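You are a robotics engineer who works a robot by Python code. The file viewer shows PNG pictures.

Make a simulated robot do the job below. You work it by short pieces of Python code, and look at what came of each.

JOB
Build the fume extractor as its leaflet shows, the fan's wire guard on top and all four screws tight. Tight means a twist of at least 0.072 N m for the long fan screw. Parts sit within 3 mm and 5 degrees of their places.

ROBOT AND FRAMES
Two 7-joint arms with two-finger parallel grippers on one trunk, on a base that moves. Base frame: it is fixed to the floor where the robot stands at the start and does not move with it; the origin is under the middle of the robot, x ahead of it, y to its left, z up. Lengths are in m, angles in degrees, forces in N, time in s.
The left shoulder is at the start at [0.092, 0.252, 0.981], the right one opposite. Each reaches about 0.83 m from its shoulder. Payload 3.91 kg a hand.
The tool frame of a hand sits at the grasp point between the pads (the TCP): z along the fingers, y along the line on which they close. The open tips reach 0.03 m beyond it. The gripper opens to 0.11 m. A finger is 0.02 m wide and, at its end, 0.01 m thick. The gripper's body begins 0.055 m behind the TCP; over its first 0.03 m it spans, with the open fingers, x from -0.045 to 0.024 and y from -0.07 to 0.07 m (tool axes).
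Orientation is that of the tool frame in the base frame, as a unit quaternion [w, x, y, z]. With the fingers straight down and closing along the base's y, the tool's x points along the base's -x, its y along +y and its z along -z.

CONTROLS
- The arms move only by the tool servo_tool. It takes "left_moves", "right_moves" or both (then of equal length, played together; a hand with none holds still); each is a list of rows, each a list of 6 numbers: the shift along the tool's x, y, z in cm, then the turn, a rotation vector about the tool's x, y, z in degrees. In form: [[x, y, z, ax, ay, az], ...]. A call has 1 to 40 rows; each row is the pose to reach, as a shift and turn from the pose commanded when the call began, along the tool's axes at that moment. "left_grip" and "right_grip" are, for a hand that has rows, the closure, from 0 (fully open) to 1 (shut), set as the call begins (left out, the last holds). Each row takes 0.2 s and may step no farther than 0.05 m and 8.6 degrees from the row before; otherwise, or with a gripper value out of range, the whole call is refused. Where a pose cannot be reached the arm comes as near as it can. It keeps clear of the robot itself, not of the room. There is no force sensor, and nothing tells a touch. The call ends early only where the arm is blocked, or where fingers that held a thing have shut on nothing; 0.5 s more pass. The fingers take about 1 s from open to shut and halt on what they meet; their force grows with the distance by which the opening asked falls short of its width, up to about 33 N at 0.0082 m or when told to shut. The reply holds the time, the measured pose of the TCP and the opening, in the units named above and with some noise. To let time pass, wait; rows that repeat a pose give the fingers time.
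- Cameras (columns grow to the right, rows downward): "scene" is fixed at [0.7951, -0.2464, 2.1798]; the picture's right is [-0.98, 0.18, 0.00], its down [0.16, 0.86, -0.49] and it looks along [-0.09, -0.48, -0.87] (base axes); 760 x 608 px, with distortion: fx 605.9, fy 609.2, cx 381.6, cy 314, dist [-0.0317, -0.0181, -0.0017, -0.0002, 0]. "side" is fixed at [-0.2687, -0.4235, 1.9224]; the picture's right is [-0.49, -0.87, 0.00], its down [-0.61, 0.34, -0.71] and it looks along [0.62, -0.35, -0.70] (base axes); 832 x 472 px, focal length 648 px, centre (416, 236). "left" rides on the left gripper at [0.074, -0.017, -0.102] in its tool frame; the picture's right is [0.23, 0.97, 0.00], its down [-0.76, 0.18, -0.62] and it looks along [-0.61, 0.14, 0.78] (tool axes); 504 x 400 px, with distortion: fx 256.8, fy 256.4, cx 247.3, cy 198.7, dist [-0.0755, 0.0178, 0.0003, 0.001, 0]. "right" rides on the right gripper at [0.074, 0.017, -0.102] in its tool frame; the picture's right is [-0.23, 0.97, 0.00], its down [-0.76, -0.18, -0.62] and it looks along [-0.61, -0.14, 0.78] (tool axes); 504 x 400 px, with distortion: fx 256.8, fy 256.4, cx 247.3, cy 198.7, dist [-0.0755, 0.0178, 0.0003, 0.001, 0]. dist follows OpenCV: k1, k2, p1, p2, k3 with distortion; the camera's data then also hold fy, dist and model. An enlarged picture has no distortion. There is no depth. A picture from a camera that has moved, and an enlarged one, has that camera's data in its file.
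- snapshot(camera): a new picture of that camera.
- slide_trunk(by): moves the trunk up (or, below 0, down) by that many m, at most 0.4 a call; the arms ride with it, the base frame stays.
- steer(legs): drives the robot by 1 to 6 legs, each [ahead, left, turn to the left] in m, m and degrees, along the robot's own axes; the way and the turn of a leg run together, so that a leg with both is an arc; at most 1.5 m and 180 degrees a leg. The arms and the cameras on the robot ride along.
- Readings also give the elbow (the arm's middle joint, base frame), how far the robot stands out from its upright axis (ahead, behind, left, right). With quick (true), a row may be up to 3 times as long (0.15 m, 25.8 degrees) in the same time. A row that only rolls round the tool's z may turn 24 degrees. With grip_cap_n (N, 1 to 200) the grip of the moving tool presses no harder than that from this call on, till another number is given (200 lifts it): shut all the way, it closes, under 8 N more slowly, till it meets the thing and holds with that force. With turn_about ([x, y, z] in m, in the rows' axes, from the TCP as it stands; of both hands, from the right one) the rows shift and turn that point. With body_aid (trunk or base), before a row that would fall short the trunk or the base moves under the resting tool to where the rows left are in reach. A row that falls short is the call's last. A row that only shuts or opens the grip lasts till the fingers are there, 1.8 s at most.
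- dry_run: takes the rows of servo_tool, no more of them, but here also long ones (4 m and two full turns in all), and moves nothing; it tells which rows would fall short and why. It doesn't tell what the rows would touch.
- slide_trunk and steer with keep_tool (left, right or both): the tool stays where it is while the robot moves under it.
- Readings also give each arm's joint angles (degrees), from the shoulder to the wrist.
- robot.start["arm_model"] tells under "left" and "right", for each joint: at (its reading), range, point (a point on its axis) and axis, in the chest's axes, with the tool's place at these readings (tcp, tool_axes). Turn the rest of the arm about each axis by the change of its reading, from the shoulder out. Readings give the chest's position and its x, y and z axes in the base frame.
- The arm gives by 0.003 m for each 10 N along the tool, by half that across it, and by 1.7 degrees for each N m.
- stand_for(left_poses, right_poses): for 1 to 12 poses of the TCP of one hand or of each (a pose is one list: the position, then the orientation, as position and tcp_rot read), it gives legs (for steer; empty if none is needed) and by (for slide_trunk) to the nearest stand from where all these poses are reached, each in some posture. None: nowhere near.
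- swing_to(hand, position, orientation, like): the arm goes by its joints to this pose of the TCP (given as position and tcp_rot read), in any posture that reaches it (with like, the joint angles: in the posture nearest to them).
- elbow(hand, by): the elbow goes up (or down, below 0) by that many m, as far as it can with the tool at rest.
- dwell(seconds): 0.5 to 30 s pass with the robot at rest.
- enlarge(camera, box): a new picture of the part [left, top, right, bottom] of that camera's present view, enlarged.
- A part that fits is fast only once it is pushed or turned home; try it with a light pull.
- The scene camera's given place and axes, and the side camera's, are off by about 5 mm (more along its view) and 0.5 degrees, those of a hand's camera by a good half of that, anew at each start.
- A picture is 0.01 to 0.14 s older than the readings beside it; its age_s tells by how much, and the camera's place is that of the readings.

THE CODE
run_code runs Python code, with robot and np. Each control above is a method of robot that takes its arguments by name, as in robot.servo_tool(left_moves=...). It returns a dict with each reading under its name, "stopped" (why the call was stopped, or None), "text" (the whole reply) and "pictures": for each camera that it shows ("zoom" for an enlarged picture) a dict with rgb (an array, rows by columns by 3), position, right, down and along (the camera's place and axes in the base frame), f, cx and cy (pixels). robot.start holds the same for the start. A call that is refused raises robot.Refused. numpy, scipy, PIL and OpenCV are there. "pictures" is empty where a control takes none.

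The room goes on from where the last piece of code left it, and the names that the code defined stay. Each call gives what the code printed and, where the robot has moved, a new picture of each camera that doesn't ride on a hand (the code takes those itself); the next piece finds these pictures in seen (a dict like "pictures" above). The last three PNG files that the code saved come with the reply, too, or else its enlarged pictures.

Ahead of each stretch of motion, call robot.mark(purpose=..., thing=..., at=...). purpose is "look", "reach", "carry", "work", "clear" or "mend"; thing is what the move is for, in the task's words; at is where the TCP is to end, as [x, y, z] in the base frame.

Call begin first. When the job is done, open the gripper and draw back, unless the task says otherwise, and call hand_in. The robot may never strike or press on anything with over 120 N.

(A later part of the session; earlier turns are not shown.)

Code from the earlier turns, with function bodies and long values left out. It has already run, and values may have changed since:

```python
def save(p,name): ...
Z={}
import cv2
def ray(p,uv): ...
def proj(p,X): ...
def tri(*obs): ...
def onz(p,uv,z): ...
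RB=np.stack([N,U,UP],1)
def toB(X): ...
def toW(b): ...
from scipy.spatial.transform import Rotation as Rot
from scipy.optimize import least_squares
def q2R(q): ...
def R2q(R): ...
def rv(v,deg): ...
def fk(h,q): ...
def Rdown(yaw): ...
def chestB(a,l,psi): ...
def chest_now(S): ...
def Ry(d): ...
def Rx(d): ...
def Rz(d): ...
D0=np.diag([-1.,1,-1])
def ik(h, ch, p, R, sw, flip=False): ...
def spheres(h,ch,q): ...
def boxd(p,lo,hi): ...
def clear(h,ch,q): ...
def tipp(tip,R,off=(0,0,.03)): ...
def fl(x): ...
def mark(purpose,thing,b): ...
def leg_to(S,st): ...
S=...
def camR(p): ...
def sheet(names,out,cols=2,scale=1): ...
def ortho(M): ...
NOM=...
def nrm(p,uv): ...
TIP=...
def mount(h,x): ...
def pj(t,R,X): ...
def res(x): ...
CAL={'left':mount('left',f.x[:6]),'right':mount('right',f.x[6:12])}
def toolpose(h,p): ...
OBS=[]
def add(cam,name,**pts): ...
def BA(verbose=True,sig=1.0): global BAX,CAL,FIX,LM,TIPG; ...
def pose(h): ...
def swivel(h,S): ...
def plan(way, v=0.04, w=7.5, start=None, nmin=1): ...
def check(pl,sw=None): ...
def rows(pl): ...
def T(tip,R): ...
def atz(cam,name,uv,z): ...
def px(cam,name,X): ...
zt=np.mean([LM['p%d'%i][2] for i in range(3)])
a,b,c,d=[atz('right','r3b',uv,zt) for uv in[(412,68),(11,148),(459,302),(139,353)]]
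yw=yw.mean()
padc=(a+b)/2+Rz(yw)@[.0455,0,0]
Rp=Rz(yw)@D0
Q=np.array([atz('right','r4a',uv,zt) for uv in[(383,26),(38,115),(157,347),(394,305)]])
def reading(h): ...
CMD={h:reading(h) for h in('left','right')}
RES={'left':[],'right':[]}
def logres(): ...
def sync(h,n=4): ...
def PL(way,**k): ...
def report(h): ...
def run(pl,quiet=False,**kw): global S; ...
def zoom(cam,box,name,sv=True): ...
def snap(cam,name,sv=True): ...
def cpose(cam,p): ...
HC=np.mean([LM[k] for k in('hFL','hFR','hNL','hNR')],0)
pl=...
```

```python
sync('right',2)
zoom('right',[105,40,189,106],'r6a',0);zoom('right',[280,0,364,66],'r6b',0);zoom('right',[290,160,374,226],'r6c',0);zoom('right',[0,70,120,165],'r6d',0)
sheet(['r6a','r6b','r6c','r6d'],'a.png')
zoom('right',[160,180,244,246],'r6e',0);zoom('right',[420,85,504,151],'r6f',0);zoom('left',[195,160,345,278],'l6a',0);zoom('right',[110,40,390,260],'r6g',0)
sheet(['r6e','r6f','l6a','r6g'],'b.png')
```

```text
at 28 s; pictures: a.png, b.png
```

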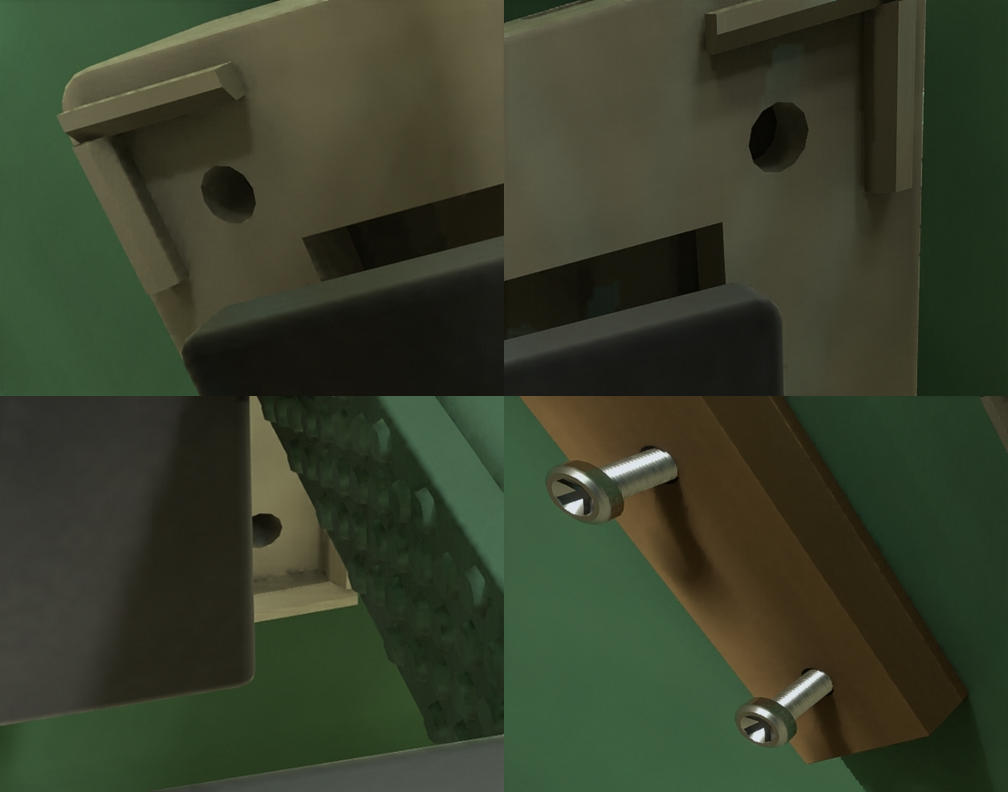

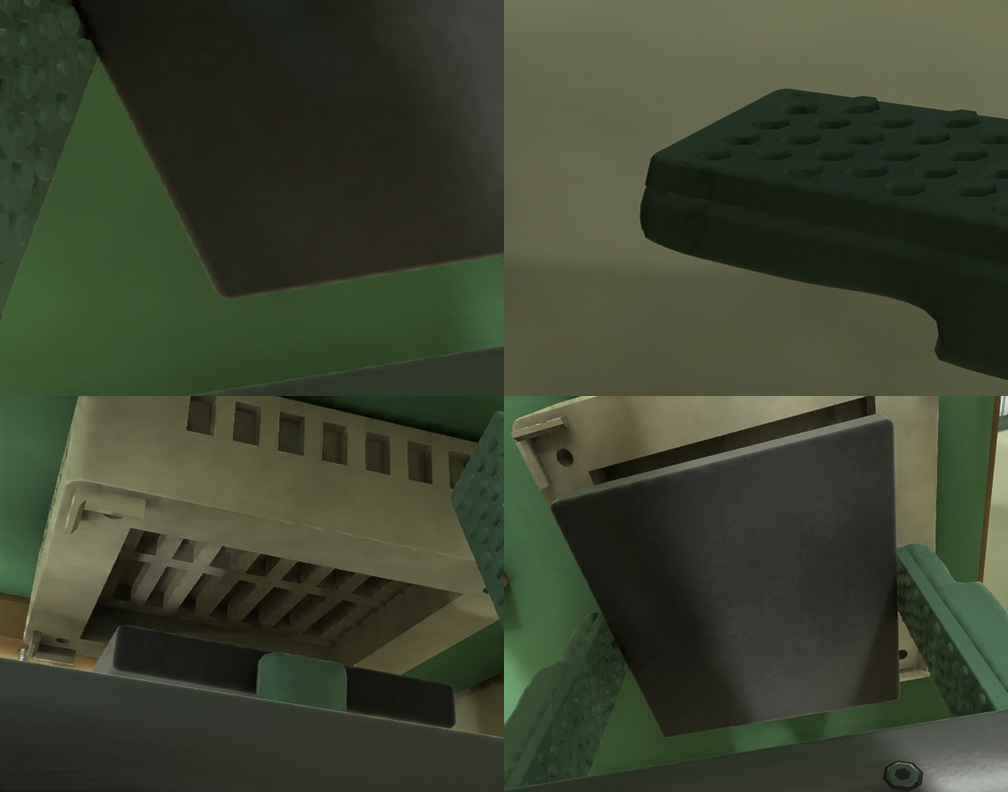

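```python
def add(cam,name,**pts):
    p=Z[name]
    pose=(p.get('tool') or toolpose(cam,p)) if cam in NOM else (toB(p['position']),RB.T@ortho(camR(p)))
    for k,uv in pts.items():OBS.append((cam,name,k,nrm(p,uv),p['f'],pose))
def rvm(x):return Rot.from_rotvec(np.radians(x)).as_matrix()
def BA(show=(),sig=0.8):
    global CAL,LM,FIX,TIPG,BAX,STOP
    names=sorted({o[2] for o in OBS if sum(1 for q in OBS if q[2]==o[2])>1});ob=[o for o in OBS if o[2] in names]
    key=lambda o:(o[0],)+tuple(np.round(o[5][0],5));stops=list(dict.fromkeys(key(o) for o in ob if o[0] in NOM))
    x0=np.r_[np.zeros(24),10,55,30,0]
    for n in names:
        A=np.zeros((3,3));b=np.zeros(3)
        for cam,_,k,nn,ff,(t,R) in ob:
            if k!=n:continue
            if cam in NOM:t,R=t+R@NOM[cam][0],R@NOM[cam][1]
            d=R@np.r_[nn,1];d/=np.linalg.norm(d);M=np.eye(3)-np.outer(d,d);A+=M;b+=M@t
        x0=np.r_[x0,np.linalg.solve(A,b)*1000]
    ix={n:28+3*i for i,n in enumerate(names)};n0=len(x0);x0=np.r_[x0,np.zeros(6*len(stops))];ks=[key(o) for o in ob]
    def res(x):
        m={'left':mount('left',x[:6]),'right':mount('right',x[6:12])};o=[]
        fx={c:(x[k:k+3]/1000,rvm(x[k+3:k+6])) for c,k in(('scene',12),('side',18))}
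        sp={s:(x[n0+6*i:n0+6*i+3]/1000,rvm(x[n0+6*i+3:n0+6*i+6])) for i,s in enumerate(stops)}
        for (cam,_,k,nn,ff,(t,R)),kk in zip(ob,ks):
            a,b=m[cam] if cam in m else fx[cam]
            if cam in m:t,R=t+sp[kk][0],sp[kk][1]@R
            o+=list((pj(t+R@a,R@b,x[ix[k]:ix[k]+3]/1000)-nn)*ff/sig)
        for k,h in enumerate(('left','right')):
            for (sx,sy),n in TIP[h]:o+=list((pj(*m[h],np.array([x[27]+sx*x[24],sy*x[25],x[26]])/1000)-n)*1470/1.5)
            o+=list((NOM[h][1].T@x[6*k:6*k+3])/[3,3,6])+list(x[6*k+3:6*k+6]/.3)
        for k in(12,18):o+=list(x[k:k+3]/[5,5,9])+list(x[k+3:k+6]/.5)
        o+=list((x[n0:].reshape(-1,6)/[.7,.7,.7,.13,.13,.13]).ravel())
        g=lambda n:x[ix[n]:ix[n]+3]
        for c in 'hf':
            q=[g(c+k) for k in('FL','FR','NR','NL')]
            o+=[(np.linalg.norm(q[i]-q[i-1])-105)/.15 for i in range(4)]+[(q[i][2]-q[i-1][2])/.1 for i in range(4)]
        o+=[(g('g%d'%i)[2]-g('g1')[2])/.1 for i in range(2,7)]+[(g('s%d'%i)[2]-g('s1')[2])/.1 for i in range(2,5)]+[(g('k'+k)[2]-g('h'+k)[2])/.1 for k in('FL','FR','NR','NL')]
        return np.array(o+[(x[24]-10)/2,(x[25]-55.2)/.5,(x[26]-30)/1.5,x[27]/.3])
    f=least_squares(res,x0,method='lm');x=f.x;BAX=x;sd=np.sqrt(np.diag(np.linalg.inv(f.jac.T@f.jac)))
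    CAL={'left':mount('left',x[:6]),'right':mount('right',x[6:12])};TIPG=x[24:28]/1000
    FIX={c:(x[k:k+3]/1000,rvm(x[k+3:k+6])) for c,k in(('scene',12),('side',18))}
    LM={n:x[ix[n]:ix[n]+3]/1000 for n in names};STOP=x[n0:].reshape(-1,6)
    r=f.fun[:2*len(ob)].reshape(-1,2)*sig;print('rms',np.sqrt((r**2).mean()),[(o[1],o[2],np.round(e,1)) for o,e in zip(ob,r) if np.hypot(*e)>1.8])
    for n,k in(('left',0),('right',6)):print(n,np.round(x[k:k+6],2),np.round(sd[k:k+6],2))
    print('tip',x[24:28],sd[24:28]);print(np.round(STOP[-6:],2))
    for n in names:
        if n[0] in show:print(n,LM[n],np.round(sd[ix[n]:ix[n]+3],1))
add('right','r4b',bg=(192,250.5))
add('right','r6a',hFR=(228.5,194.5),kFR=(302,237));add('right','r6b',hNR=(274.5,137),kNR=(219,222));add('right','r6c',hNL=(262.5,135));add('right','r6d',s2=(68,99),s1=(254,332))
BA('hksf')
for n,k,uv in[('r6a','hFR',(228.5,194.5)),('r6a','kFR',(302,237)),('r6b','hNR',(274.5,137)),('r6b','kNR',(219,222)),('r6c','hNL',(262.5,135))]:print(k,atz('right',n,uv,LM['hFR'][2]))
def intool(h,name,uv,z):
    t,R=CAL[h];d=R@np.r_[nrm(Z[name],uv),1];return t+d*(z-t[2])/d[2]
for z in(.023,.024,.025):
    Q=np.array([intool('right',n,uv,z) for n,uv in[('r6a',(179,352)),('r6b',(278,299)),('r6c',(255,288)),('r6e',(222,300))]]);print(z,Q.mean(0),np.array([np.linalg.norm(Q[i]-Q[i-1]) for i in range(4)]))
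print(Q)
print('lips',[atz('right',n,uv,LM['hFR'][2]) for n,uv in[('r6a',(245,97)),('r6a',(187,279)),('r6b',(204,54)),('r6b',(363,190))]])
```

```text
rms 0.47275471467670865 [('si_p', 'p2', array([-2. ,  1.5]))]
left [-2.32  1.53  3.72 -0.05 -0.17 -0.19] [0.59 0.49 1.09 0.15 0.16 0.08]
right [-4.46 -0.62  2.3   0.01 -0.11 -0.02] [0.55 0.34 1.04 0.12 0.1  0.06]
tip [ 9.757  55.586  29.6064  0.0967] [0.0848 0.3541 1.1285 0.2834]
[[ 0.1  -0.04  0.32  0.03 -0.02  0.  ]
 [ 0.14  0.17  0.42 -0.04  0.01  0.12]
 [-0.33  0.2  -0.46  0.05 -0.01 -0.06]
 [-0.15 -0.16 -0.29 -0.06 -0.03  0.02]
 [-0.06  0.08 -0.09  0.01 -0.   -0.  ]
 [ 0.31 -0.21  0.15 -0.03 -0.05 -0.06]]
fFL [ 0.3063 -0.3892  0.8388] [0.6 0.5 1.1]
fFR [ 0.3066 -0.4943  0.8388] [0.6 0.5 1.1]
fNL [ 0.2013 -0.3897  0.8388] [0.6 0.5 1.1]
fNR [ 0.2016 -0.4947  0.8388] [0.6 0.5 1.1]
hFL [ 0.1584 -0.1094  0.8398] [0.7 0.5 1.1]
hFR [ 0.1585 -0.2144  0.8398] [0.6 0.5 1.1]
hNL [ 0.0533 -0.1096  0.8398] [0.6 0.5 1.1]
hNR [ 0.0536 -0.2146  0.8399] [0.6 0.5 1.1]
hub [ 0.2537 -0.4421  0.839 ] [0.6 0.5 1.2]
kFL [ 0.1527 -0.1149  0.8398] [0.7 0.6 1.1]
kFR [ 0.1529 -0.2089  0.8398] [0.6 0.5 1.1]
kNL [ 0.0592 -0.1156  0.8399] [0.7 0.6 1.1]
kNR [ 0.059  -0.2089  0.8398] [0.6 0.5 1.1]
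s1 [ 0.2428 -0.1824  0.8393] [0.7 0.6 1.1]
s2 [ 0.243  -0.2245  0.8393] [0.7 0.5 1.1]
s3 [ 0.243  -0.2662  0.8393] [0.7 0.6 1.1]
s4 [ 0.2436 -0.3083  0.8393] [0.7 0.5 1.1]
hFR [ 0.1581 -0.2141  0.8398]
kFR [ 0.1525 -0.2087  0.8398]
hNR [ 0.0533 -0.2144  0.8398]
kNR [ 0.0588 -0.2088  0.8398]
hNL [ 0.0529 -0.1095  0.8398]
0.023 [0.0002 0.0001 0.023 ] [0.0906 0.0915 0.0914 0.0912]
0.024 [-0.0003 -0.0001  0.024 ] [0.0913 0.0922 0.0921 0.0919]
0.025 [-0.0009 -0.0002  0.025 ] [0.0921 0.093  0.0929 0.0927]
[[ 0.0454 -0.0464  0.025 ]
 [ 0.0453  0.0466  0.025 ]
 [-0.0476  0.0458  0.025 ]
 [-0.0467 -0.0469  0.025 ]]
lips [array([ 0.1522, -0.2218,  0.8398]), array([ 0.1664, -0.2077,  0.8398]), array([ 0.0593, -0.2221,  0.8398]), array([ 0.0452, -0.2082,  0.8398])]
at 28 s; pictures: none, as the robot has not moved
```

```python
Rq=Rz(90.45)@D0
pl=PL({'right':[T([.1056,-.1620,.850],Rq),T([.1056,-.1620,.8406],Rq)]},v=.008)
mark('carry','filter pad',[.1056,-.162,.870]);run(pl)
zoom('right',[110,15,390,235],'r7a');zoom('left',[195,160,345,278],'l7a')
```

```text
right cmd [ 0.1056 -0.162   0.8702] open 0.0914 q [67.0, -15.7, -71.0, 52.1, 47.4, -89.7, -8.1] sw 51 ((0.085, 'box'), (0.07, 'w1'))
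   read-cmd [ 1.46 -0.37  0.13  0.23 -0.04 -0.15]
at 30 s; pictures: scene, side, r7a.png, l7a.png
```

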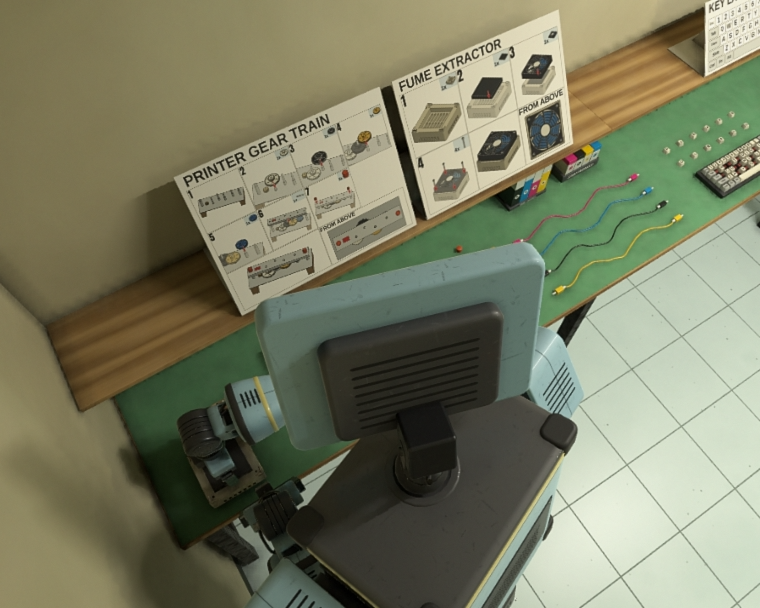

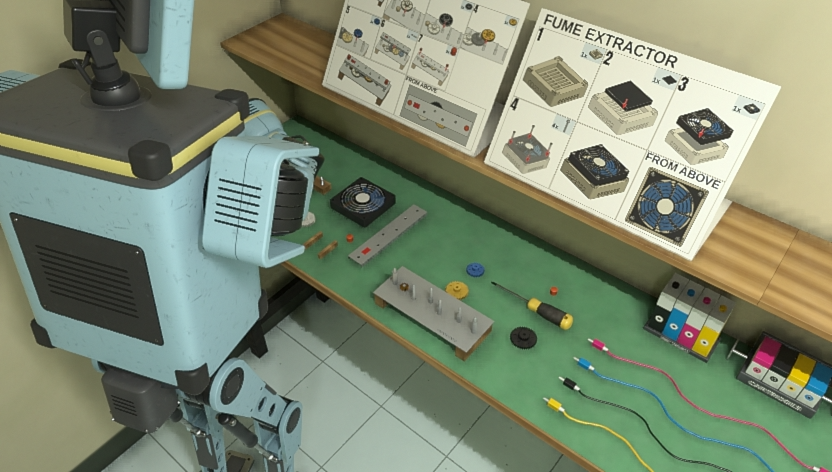

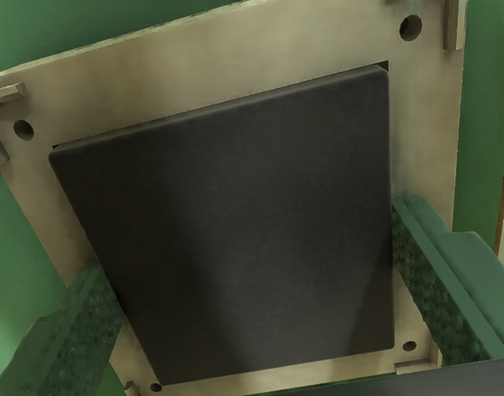

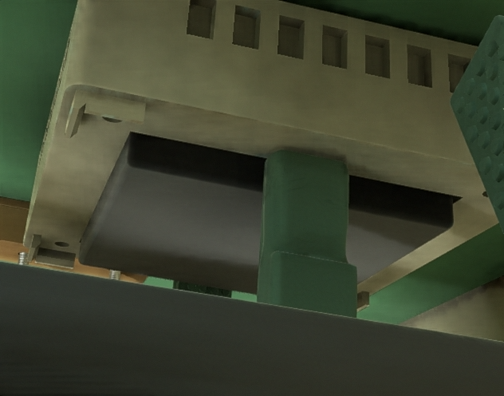

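```python
zoom('left',[245,180,329,246],'l7b',0);zoom('right',[300,100,384,166],'r7b',0)
print([atz('right','r7a',uv,.8398) for uv in[(24,130),(411,28),(409,346),(156,387)]])
def hold(h,n=1):return ({h:CMD[h]},{h:[CMD[h]]*n})
mark('clear','filter pad',CMD['right'][0]);run(hold('right'),right_grip=0.04)
zoom('right',[100,10,390,240],'r8a',0);zoom('left',[195,160,345,278],'l8a',0);sheet(['l7b','r7b','r8a','l8a'],'a.png')
```

```text
[array([ 0.1575, -0.2142,  0.8398]), array([ 0.0526, -0.2144,  0.8398]), array([ 0.0527, -0.1097,  0.8398]), array([ 0.1571, -0.1097,  0.8398])]
right cmd [ 0.1056 -0.162   0.8702] open 0.1052 q [67.0, -15.7, -71.0, 52.1, 47.4, -89.6, -8.1] sw 51 ((0.085, 'box'), (0.07, 'w1'))
   read-cmd [ 1.43 -0.27  0.11  0.32 -0.18 -0.15]
at 30 s; pictures: scene, side, a.png
```

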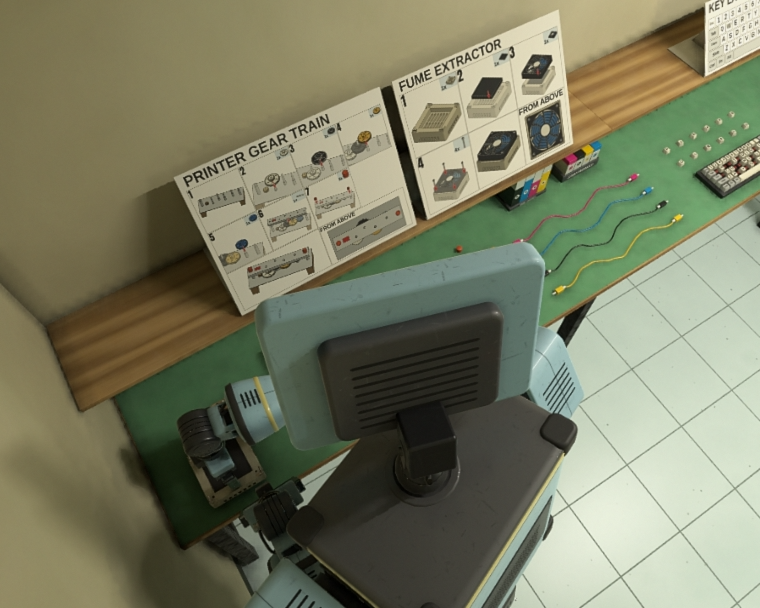

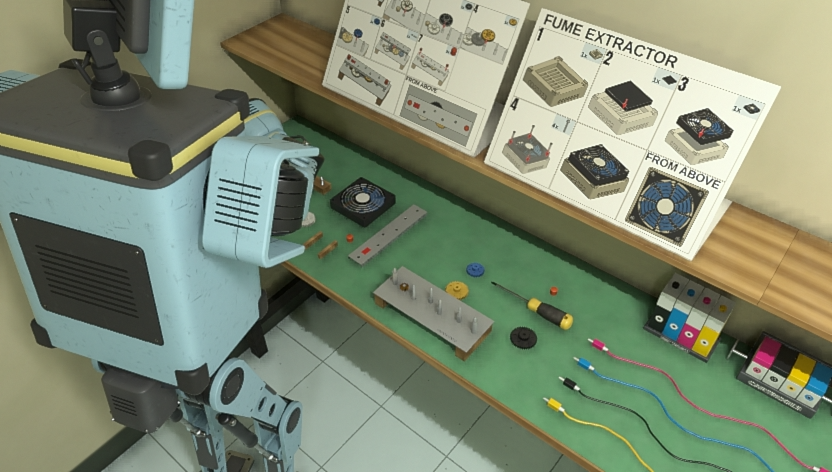

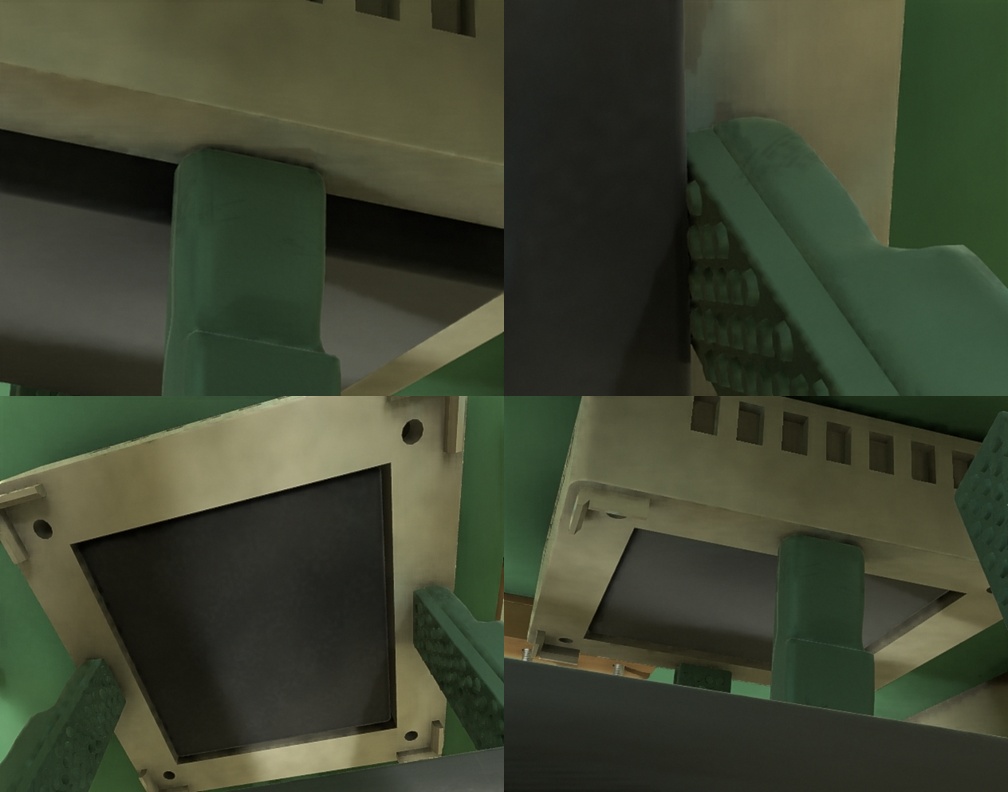

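```python
sync('right',3);sync('left',5)
FC=np.array([.254,-.442,.8388]);FY=0.2
OPL,OPR=.100,.070
R_rf=Rx(40)@Rz(90)@D0;R_lf=Rx(-11)@Ry(-35)@D0
def fanposes(c,yaw,gl,gr,dz=0):
    Y=Rz(yaw);c=np.array(c,float)
    cl=c+Y@[0,.06+gl,-.0105+dz];cr=c+Y@[0,-.06-gr,-.0105+dz]
    return (cl-Y@R_lf@[.0095,OPL/2,.029],Y@R_lf),(cr-Y@R_rf@[-.0098,0,.0294],Y@R_rf)
Lp,Rp_=fanposes(FC,FY,.011,.011,.008)
pl=PL({'right':[T([.108,-.175,.875],Rx(3)@Rz(90)@D0),T([.135,-.36,.89],Rx(18)@Rz(90)@D0),T([.215,-.52,.88],Rx(37)@Rz(90)@D0),(Rp_[0]+[-.003,-.008,.02],Rp_[1]),Rp_],
       'left':[T([-.02,-.218,.858],Ry(-26)@D0),T([-.005,-.24,.88],Rx(-3)@Ry(-30)@D0),T([.14,-.36,.895],Rx(-8)@Ry(-34)@D0),(Lp[0]+[-.008,.006,.025],Lp[1]),Lp]},v=.04,w=6)
d=robot.dry_run(**rows(pl));print(d['text'])
if check(pl)>.012 and 'every row' in d['text']:
    mark('reach','fan',Rp_[0]);run(pl,left_grip=1-OPL/.11,right_grip=1-OPR/.11,grip_cap_n=200)
    snap('right','R');snap('left','L');zoom('side',[290,150,450,250],'w1')
```

```text
every row is in reach
right 16 rows sw 51 wall (0.094, 'box') shelf (0.002, 'w1') low (0.858, 'cam') margin [ 87.  11.  77.  27.  88.  20. 113.]
left 16 rows sw -3 wall (0.127, 'sh') shelf (0.065, 'w2') low (0.842, 'el') margin [ 63.   0. 107.   6. 157.  18. 148.]
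at 30 s; pictures: scene, side
```

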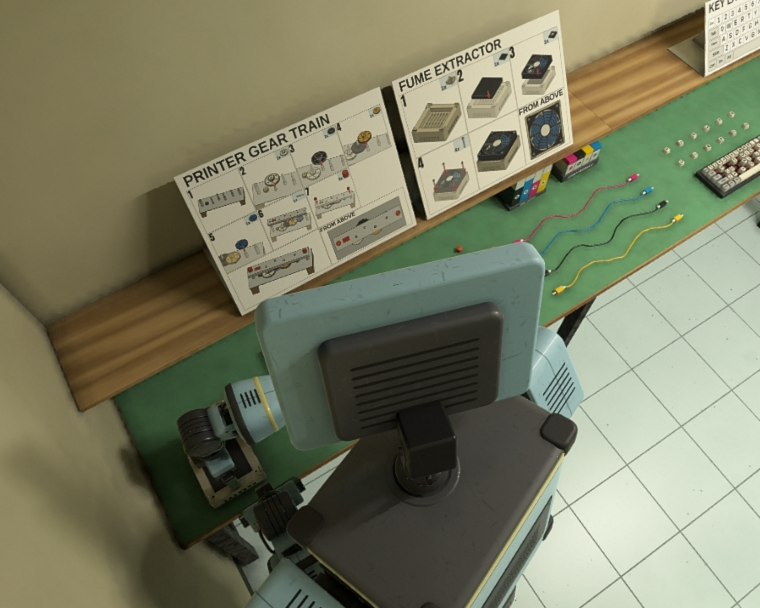

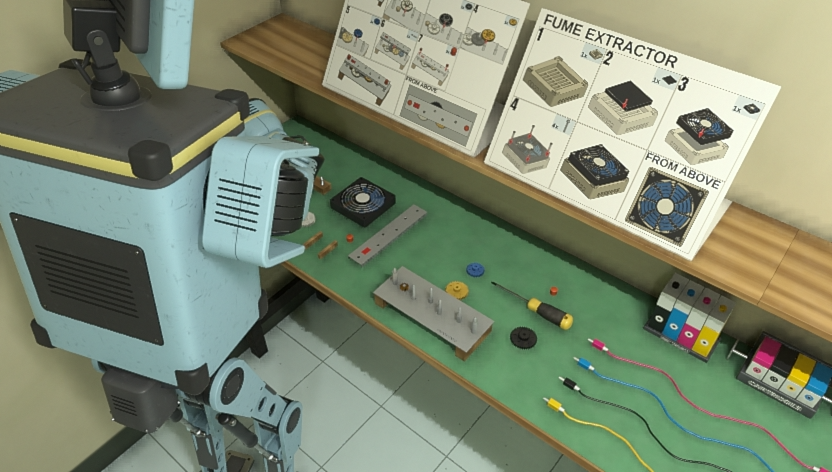

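```python
pl=PL({'right':[T([.108,-.175,.872],Rx(3)@Rz(90)@D0),T([.125,-.36,.882],Rx(20)@Rz(90)@D0),T([.18,-.518,.866],Rx(39)@Rz(90)@D0),(Rp_[0]+[-.005,-.008,.013],Rp_[1]),Rp_],
       'left':[T([-.02,-.218,.858],Ry(-26)@D0),T([-.005,-.24,.88],Rx(-3)@Ry(-30)@D0),T([.14,-.355,.895],Rx(-8)@Ry(-34)@D0),(Lp[0]+[-.008,.006,.025],Lp[1]),Lp]},v=.04,w=6)
d=robot.dry_run(**rows(pl));print(d['text'])
if check(pl)>.012 and 'every row' in d['text']:
    mark('reach','fan',Rp_[0]);run(pl,left_grip=1-OPL/.11,right_grip=1-OPR/.11,grip_cap_n=200)
    snap('right','R');snap('left','L');zoom('side',[290,150,450,250],'w1')
```

```text
every row is in reach
right 16 rows sw 51 wall (0.095, 'box') shelf (0.026, 'w2') low (0.858, 'cam') margin [ 79.  11.  77.  24.  88.  21. 113.]
left 16 rows sw -3 wall (0.127, 'sh') shelf (0.065, 'w2') low (0.842, 'el') margin [ 63.   0. 108.   6. 157.  18. 148.]
right cmd [ 0.2543 -0.5394  0.8525] open 0.0703 q [38.1, 53.3, -44.8, 92.6, 89.1, -54.6, -55.4] sw 74 ((0.525, 'box'), (0.022, 'f1'))
   read-cmd [-0.94  2.6   3.76 -0.46  0.07  0.15]
left cmd [ 0.2451 -0.4145  0.8745] open 0.0998 q [46.1, -12.4, -53.9, 70.5, 8.3, -66.8, 41.1] sw 23 ((0.127, 'sh'), (0.067, 'w2'))
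   read-cmd [-0.49 -1.05  0.58  0.05 -0.09 -0.22]
at 34 s; pictures: scene, side, R.png, L.png, w1.png
```

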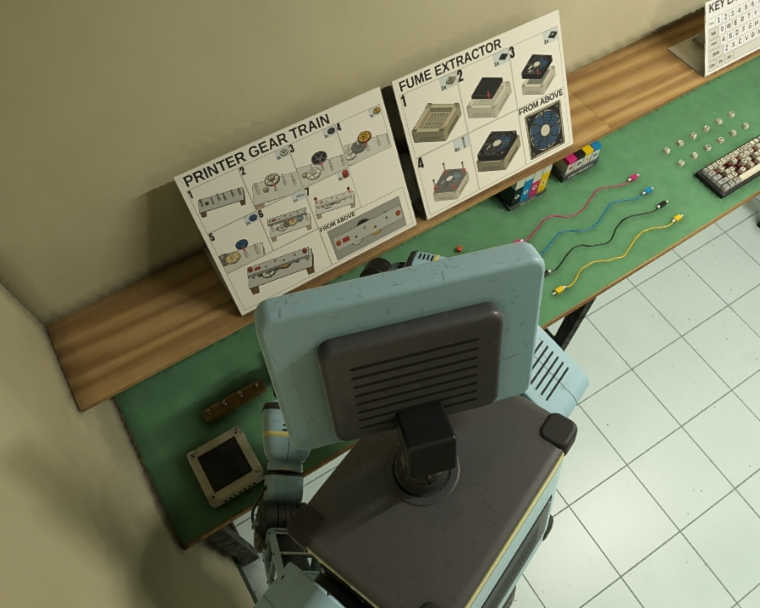

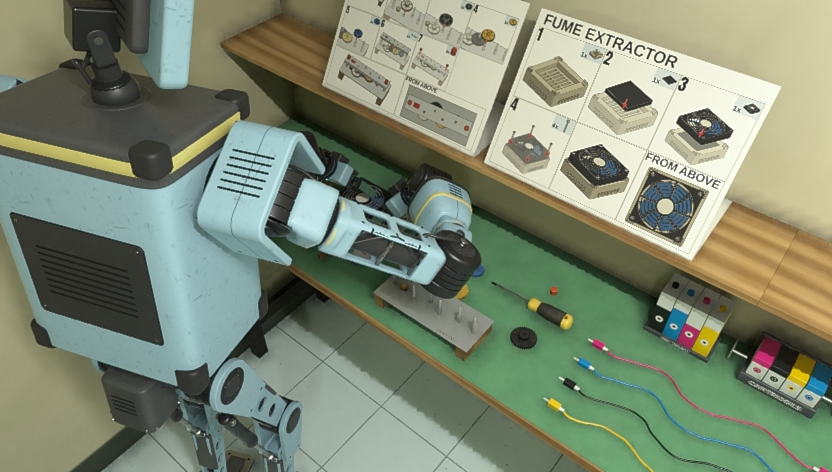

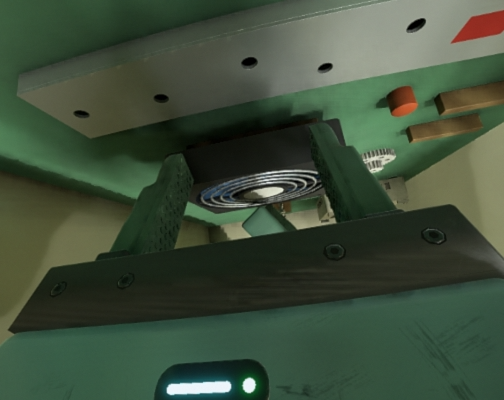

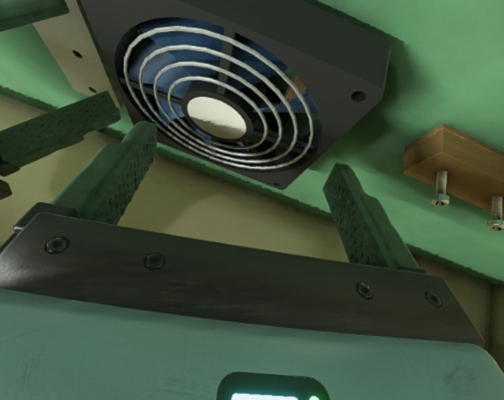

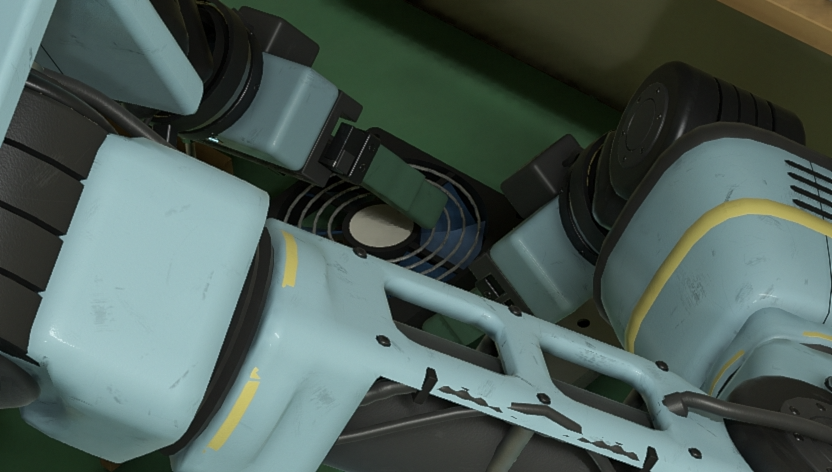

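```python
def simq(h,q,path,ch):
    q=np.array(q,float);out=[];c,C=ch
    for p,R in path:
        for it in range(6):
            pp,RR,pts,ax=fk(h,q);J=np.vstack([np.cross(ax,pp-pts).T,ax.T])
            e=np.r_[C.T@(p-c)-pp,Rot.from_matrix(C.T@R@RR.T).as_rotvec()]
            q=q+np.degrees(np.linalg.pinv(J)@e)*(0.34,0.5,1,1,1,1)[it]
        out.append(q.copy())
    return np.array(out)
ch=chest_now(S)
print(simq('right',[67.0,-15.7,-71.0,52.1,47.4,-89.6,-8.1],pl[1]['right'],ch)[-1],S['right_joint angles'])
print(simq('left',[-2.0,3.6,-24.7,134.2,-5.0,-96.2,4.7],pl[1]['left'],ch)[-1],S['left_joint angles'])
print(S['text'])
for h in('left','right'):
    p,R,_,_=fk(h,S[h+'_joint angles']);print((ch[0]+ch[1]@p-CMD[h][0])*1000,(pose(h)[0]-CMD[h][0])*1000,(toB(S[h+'_position'])-CMD[h][0])*1000)
sync('right',1);sync('left',1)
zoom('left',[310,50,410,129],'l9a',0);zoom('left',[250,140,350,219],'l9b',0);zoom('left',[55,35,165,122],'l9c',0);zoom('left',[165,80,265,159],'l9d',0)
sheet(['l9a','l9b','l9c','l9d'],'a.png')
zoom('right',[60,60,190,163],'r9a',0);zoom('right',[225,35,355,138],'r9b',0);zoom('right',[160,110,350,260],'r9c',0);zoom('right',[370,0,470,79],'r9d',0)
sheet(['r9a','r9b','r9c','r9d'],'b.png')
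```

```text
[ 37.1866  53.0683 -43.5878  92.0154  89.4428 -54.7194 -56.464 ] [38.1, 53.3, -44.8, 92.6, 89.1, -54.6, -55.4]
[ 32.7323 -27.058  -29.079   70.5046 -11.0167 -66.5634  18.642 ] [46.1, -12.4, -53.9, 70.5, 8.3, -66.8, 41.1]
clock: 33.9
left_position: [0.8886, -0.8927, 0.8743]
left_tcp_rot: [0.197, 0.51, 0.801, -0.244]
left_opening: 0.0998
left_joint angles: [46.1, -12.4, -53.9, 70.5, 8.3, -66.8, 41.1]
left_elbow: [0.942, -0.4815, 0.9932]
right_position: [0.7785, -0.9447, 0.8566]
right_tcp_rot: [0.332, -0.179, 0.924, 0.065]
right_opening: 0.0703
right_joint angles: [38.1, 53.3, -44.8, 92.6, 89.1, -54.6, -55.4]
right_elbow: [0.3925, -0.8599, 1.0676]
left joints allow a turn about the tool's z of: [280.0, 0.0]
right joints allow a turn about the tool's z of: [230.0, -110.0]
trunk travel left (down, up): [-0.5, 0.015]
robot x, y, heading: [0.6788, -0.4257, -48.2]
stands out: [0.53, 0.28, 0.318, 0.585]
chest position: [0.6803, -0.4203, 1.2493]
chest axes: [[0.6536, -0.7334, -0.1871], [0.7465, 0.6653, 0.0], [0.1244, -0.1397, 0.9823]]
[-0.309   1.0298 -1.7773] [-0.9759 -1.1457  1.3668] [ 0.0049 -0.9487 -0.2083]
[-1.5773  2.9693  1.7242] [-0.4223  2.7985  3.4364] [-1.4649  2.4051  4.0776]
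at 34 s; pictures: a.png, b.png
```

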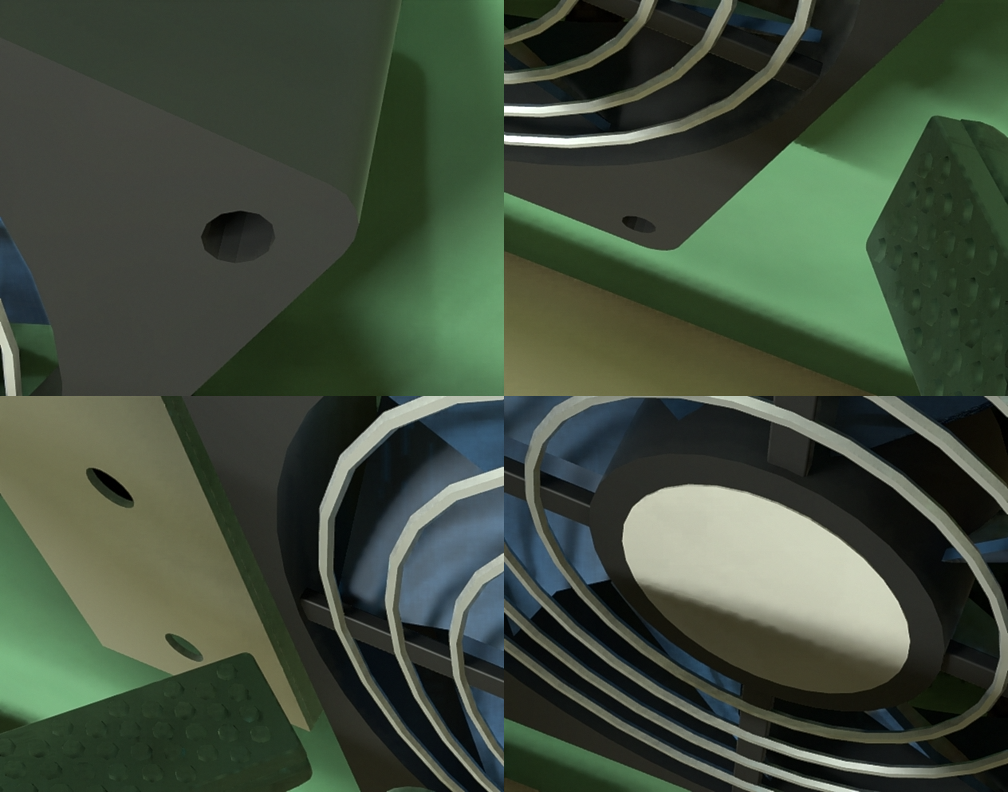

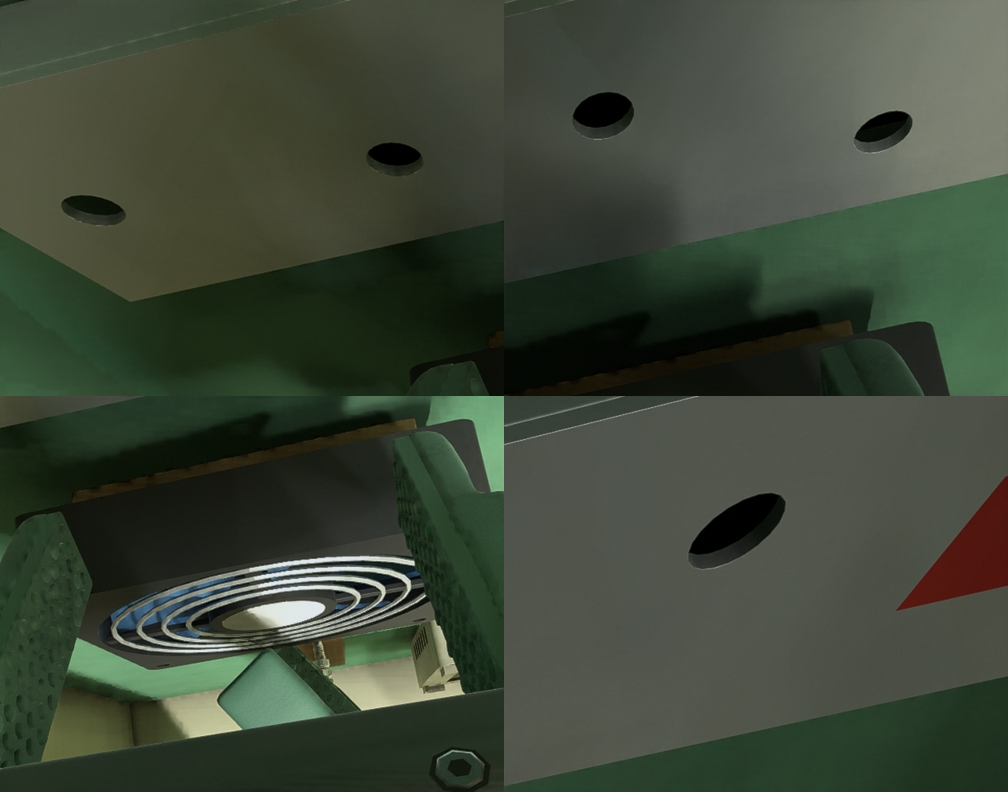

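```python
add('left','l9a',fNL=(238,236.5));add('left','l9b',fFL=(134.5,224));add('left','l9c',g2=(110,91.5),g1=(183.5,251.5))
add('right','r9a',g1=(93.5,210.5),g2=(394.5,159));add('right','r9b',g3=(99.5,115.5),g4=(379,131.5));add('right','r9d',g5=(232.5,135));add('right','r9c',fFL=(163.5,269))
add('right','r8a',hFR=(42.5,133),hNR=(412.5,35.5),hNL=(411,339.5),hFL=(169,379),kFR=(71,147.5),kNR=(391,67.5),kNL=(397,331),kFL=(177,367.5))
BA('hf')
def stopcorr(h):
    key=lambda o:(o[0],)+tuple(np.round(o[5][0],5));stops=list(dict.fromkeys(key(o) for o in OBS if o[0] in NOM))
    return STOP[stops.index((h,)+tuple(np.round(CMD[h][0],5)))]
for h in CMD:
    c=stopcorr(h);print(h,c);CMD[h]=(CMD[h][0]+c[:3]/1000,rvm(c[3:])@CMD[h][1]);RES[h]=[r-c for r in RES[h]]
FC=np.mean([LM['f'+k] for k in('FL','FR','NL','NR')],0);HC=np.mean([LM['h'+k] for k in('FL','FR','NL','NR')],0)
def yaw4(c):
    v=LM[c+'FL']+LM[c+'FR']-LM[c+'NL']-LM[c+'NR'];w=LM[c+'FL']-LM[c+'FR']+LM[c+'NL']-LM[c+'NR'];return np.degrees((np.arctan2(v[1],v[0])+np.arctan2(-w[0],w[1]))/2)
FY=yaw4('f');HY=yaw4('h');print(FC,FY,HC,HY)
print('left edge',[atz('left',n,uv,FC[2])-FC for n,uv in[('l9a',(191,395)),('l9a',(340,257)),('l9a',(0,40)),('l9b',(290,143))]])
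Lg,Rg=fanposes(FC,FY,-.002,-.002)
cs=[FC+[-.003,0,.015],FC+[-.05,.015,.04],[.14,-.31,.885],[HC[0],HC[1],.885]]
W=[fanposes(c,FY,-.002,-.002) for c in cs]
plc=plan({'left':[w[0] for w in W],'right':[w[1] for w in W]},v=.03,start={'left':Lg,'right':Rg})
for h in CMD:
    qs=simq(h,S[h+'_joint angles'],plc[1][h],ch)
    for q,(p,R) in list(zip(qs,plc[1][h]))[::2]:print(h,p,np.round(q),clear(h,ch,q))
```

```text
rms 0.4598459007213652 [('si_p', 'p2', array([-2.1,  1.5]))]
left [-2.12  1.19  3.19 -0.01 -0.06 -0.18] [0.49 0.4  0.74 0.12 0.13 0.07]
right [-3.91 -0.52  1.78 -0.06 -0.11 -0.02] [0.44 0.31 0.72 0.09 0.09 0.06]
tip [ 9.7958 55.8084 29.5738  0.1947] [0.0788 0.3104 0.9902 0.2761]
[[-0.43 -0.31 -0.28 -0.06 -0.02  0.03]
 [-0.31 -0.09 -0.07  0.    0.   -0.02]
 [-0.12 -0.25  0.01 -0.05 -0.05 -0.07]
 [ 0.49  0.93 -0.45 -0.02  0.06  0.11]
 [ 0.12 -0.08  0.    0.04 -0.01  0.01]
 [ 0.47 -0.1   0.25  0.03 -0.04  0.02]]
fFL [ 0.3056 -0.3898  0.8395] [0.4 0.4 0.7]
fFR [ 0.3059 -0.4948  0.8395] [0.4 0.4 0.7]
fNL [ 0.2006 -0.3901  0.8395] [0.4 0.4 0.7]
fNR [ 0.2009 -0.4951  0.8395] [0.4 0.4 0.7]
hFL [ 0.1579 -0.1098  0.8403] [0.5 0.4 0.8]
hFR [ 0.158  -0.2148  0.8403] [0.4 0.4 0.8]
hNL [ 0.0528 -0.1101  0.8403] [0.5 0.4 0.8]
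hNR [ 0.0531 -0.215   0.8403] [0.4 0.4 0.8]
hub [ 0.253  -0.4425  0.8397] [0.5 0.4 0.8]
left [ 0.4919  0.9336 -0.4521 -0.0155  0.0642  0.1137]
right [ 0.1212 -0.0832  0.0037  0.0439 -0.008   0.0116]
[ 0.2533 -0.4424  0.8395] 0.16801642728924976 [ 0.1055 -0.1624  0.8403] 0.10789590470772657
left edge [array([-0.034 ,  0.0594,  0.    ]), array([-0.0548,  0.0593,  0.    ]), array([-0.06  ,  0.0274,  0.    ]), array([0.0124, 0.0597, 0.    ])]
left [ 0.2417 -0.428   0.8813] [ 46. -14. -54.  71.   7. -68.  42.] ((0.127, 'sh'), (0.064, 'w2'))
left [ 0.1946 -0.4131  0.9072] [ 42.  -8. -55.  88.   7. -78.  44.] ((0.127, 'el'), (0.083, 'box'))
left [ 0.1627 -0.3737  0.9109] [ 38.  -1. -54. 100.   8. -82.  43.] ((0.091, 'el'), (0.096, 'box'))
left [ 0.1383 -0.3165  0.9126] [ 35.   8. -51. 109.  13. -83.  40.] ((0.046, 'el'), (0.112, 'box'))
left [ 0.1207 -0.263   0.9127] [ 33.  16. -46. 115.  18. -82.  38.] ((0.006, 'el'), (0.125, 'box'))
left [ 0.1063 -0.2087  0.9127] [ 31.  24. -41. 118.  24. -79.  35.] ((-0.032, 'el'), (0.137, 'box'))
left [ 0.0978 -0.159   0.9127] [ 30.  30. -37. 119.  31. -76.  31.] ((-0.063, 'el'), (0.144, 'box'))
right [ 0.2509 -0.5268  0.8593] [ 39.  53. -45.  94.  88. -54. -53.] ((0.516, 'box'), (0.021, 'f1'))
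right [ 0.2037 -0.512   0.8852] [ 36.  57. -46. 107.  82. -52. -41.] ((0.501, 'box'), (0.028, 'f1'))
right [ 0.1718 -0.4726  0.8889] [ 36.  53. -48. 113.  73. -53. -31.] ((0.462, 'box'), (0.041, 'w1'))
right [ 0.1475 -0.4153  0.8906] [ 39.  45. -51. 114.  63. -56. -21.] ((0.405, 'box'), (0.052, 'w1'))
right [ 0.1298 -0.3619  0.8907] [ 41.  36. -54. 113.  55. -60. -15.] ((0.351, 'box'), (0.063, 'w1'))
right [ 0.1155 -0.3076  0.8907] [ 43.  28. -57. 109.  49. -62. -11.] ((0.297, 'box'), (0.073, 'w1'))
right [ 0.1069 -0.2579  0.8907] [ 45.  19. -59. 103.  46. -63.  -8.] ((0.247, 'box'), (0.08, 'w1'))
at 34 s; pictures: none, as the robot has not moved
```

```python
GL,GR=-.0032,-.0032
def fanway(cs,yaw,gl=None,gr=None):
    W=[fanposes(c,yaw,GL if gl is None else gl,GR if gr is None else gr) for c in cs];return {'left':[w[0] for w in W],'right':[(w[1][0]+[0,0,-.0008],w[1][1]) for w in W]}
w1=fanway([FC],FY,.004,.004);w2=fanway([FC],FY)
pl=PL({h:w1[h]+w2[h] for h in w1},v=.004)
d=robot.dry_run(**rows(pl));print(d['text'])
if 'every row' in d['text']:
    mark('reach','fan',pl[1]['right'][-1][0]);run(pl)
    zoom('left',[310,50,410,129],'l10a',0);zoom('left',[275,135,375,214],'l10b',0);zoom('left',[55,35,165,122],'l10c',0);zoom('right',[150,100,360,266],'r10',0)
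    sheet(['l10a','l10b','l10c','r10'],'a.png');snap('left','L')
```

```text
every row is in reach
left cmd [ 0.2444 -0.4292  0.8672] open 0.1007 q [48.8, -12.2, -59.5, 67.6, 10.4, -64.8, 46.2] sw 29 ((0.127, 'sh'), (0.072, 'w2'))
   read-cmd [-0.23  2.16  0.08  0.46 -0.14  0.11]
right cmd [ 0.2535 -0.5256  0.8444] open 0.0703 q [38.0, 51.0, -45.5, 90.1, 88.0, -53.7, -56.5] sw 72 ((0.517, 'box'), (0.033, 'f1'))
   read-cmd [ 2.21 -3.14 -2.16 -0.18 -0.42  0.03]
at 36 s; pictures: scene, side, a.png, L.png
```

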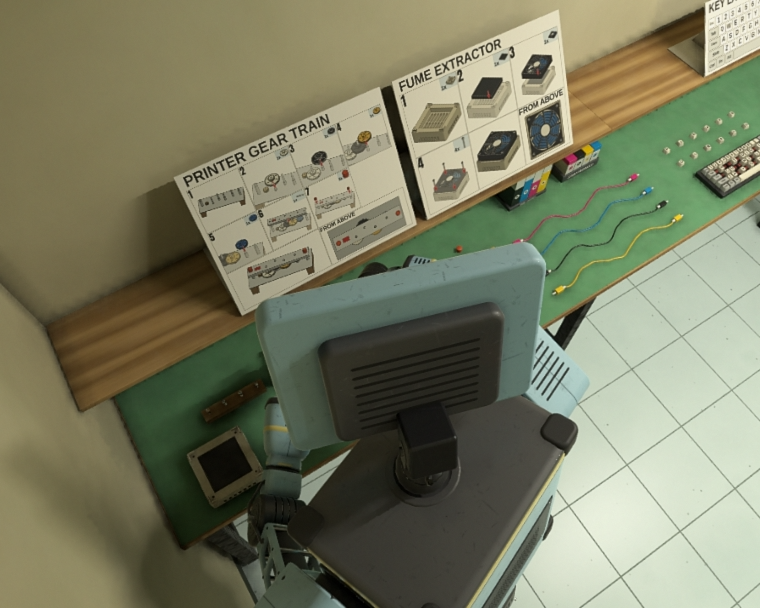

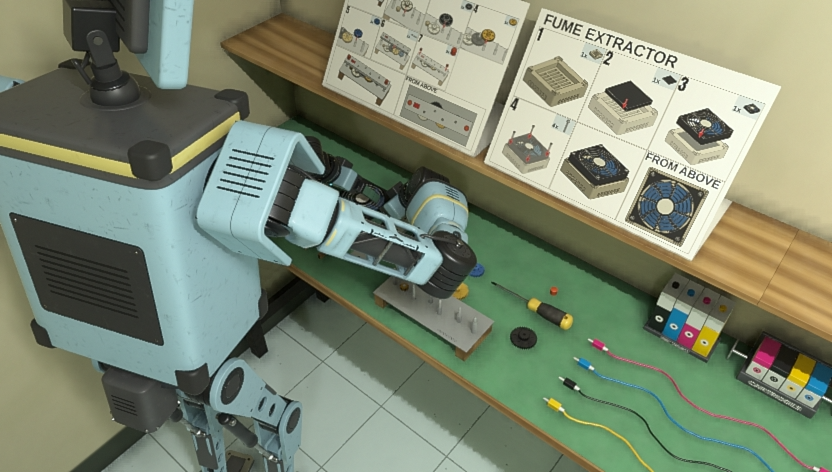

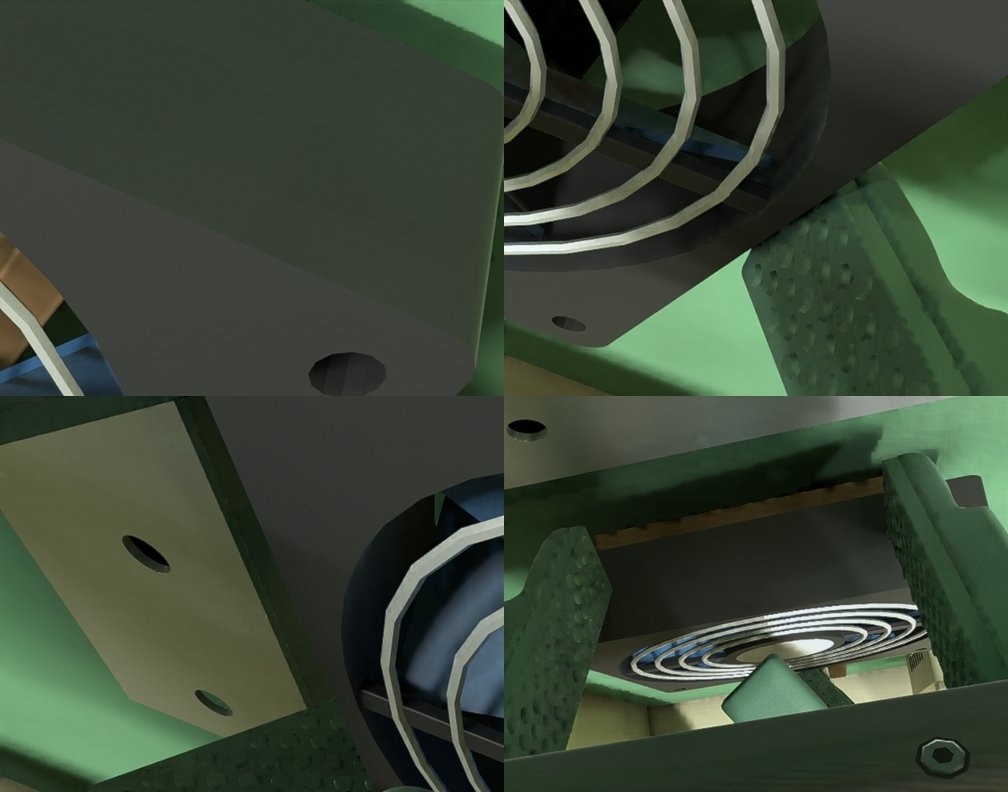

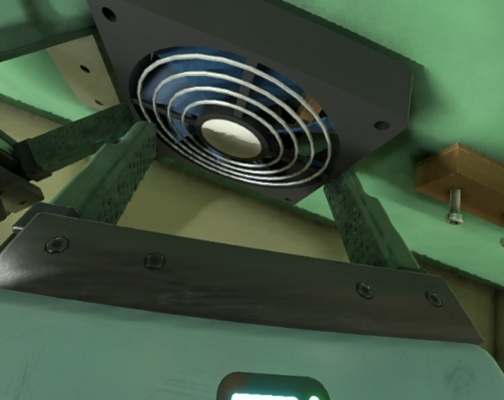

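```python
FB={'NR':[70,0,154,66],'NL':[338,92,422,158],'FL':[250,162,334,228],'hub':[188,105,272,171]}
def fanpics(tag):
    for k,b in FB.items():zoom('left',b,tag+k,0)
    sheet([tag+k for k in FB],'a.png')
fanpics('f0')
GL,GR=-.004,-.004
pl=PL(fanway([FC,FC+[-.001,0,.010]],FY),v=.004)
mark('carry','fan',pl[1]['right'][-1][0]);run(pl)
fanpics('f1');zoom('right',[150,80,360,246],'r11');
def gray(n):return cv2.cvtColor(np.asarray(Z[n]['rgb']).astype(np.uint8),cv2.COLOR_RGB2GRAY).astype(np.float32)
sheet(['f0'+k for k in FB],'b.png')
```

```text
left cmd [ 0.2434 -0.43    0.8772] open 0.1008 q [49.1, -12.2, -59.3, 69.2, 10.5, -66.7, 46.2] sw 29 ((0.127, 'sh'), (0.066, 'w2'))
   read-cmd [ 0.13  3.43 -0.91  0.57  0.08  0.13]
right cmd [ 0.2525 -0.5248  0.8544] open 0.0703 q [38.3, 52.0, -45.2, 92.0, 87.7, -54.3, -54.8] sw 73 ((0.517, 'box'), (0.026, 'f1'))
   read-cmd [ 0.66 -4.38 -1.91 -0.36 -0.21  0.23]
at 37 s; pictures: scene, side, a.png, r11.png, b.png
```

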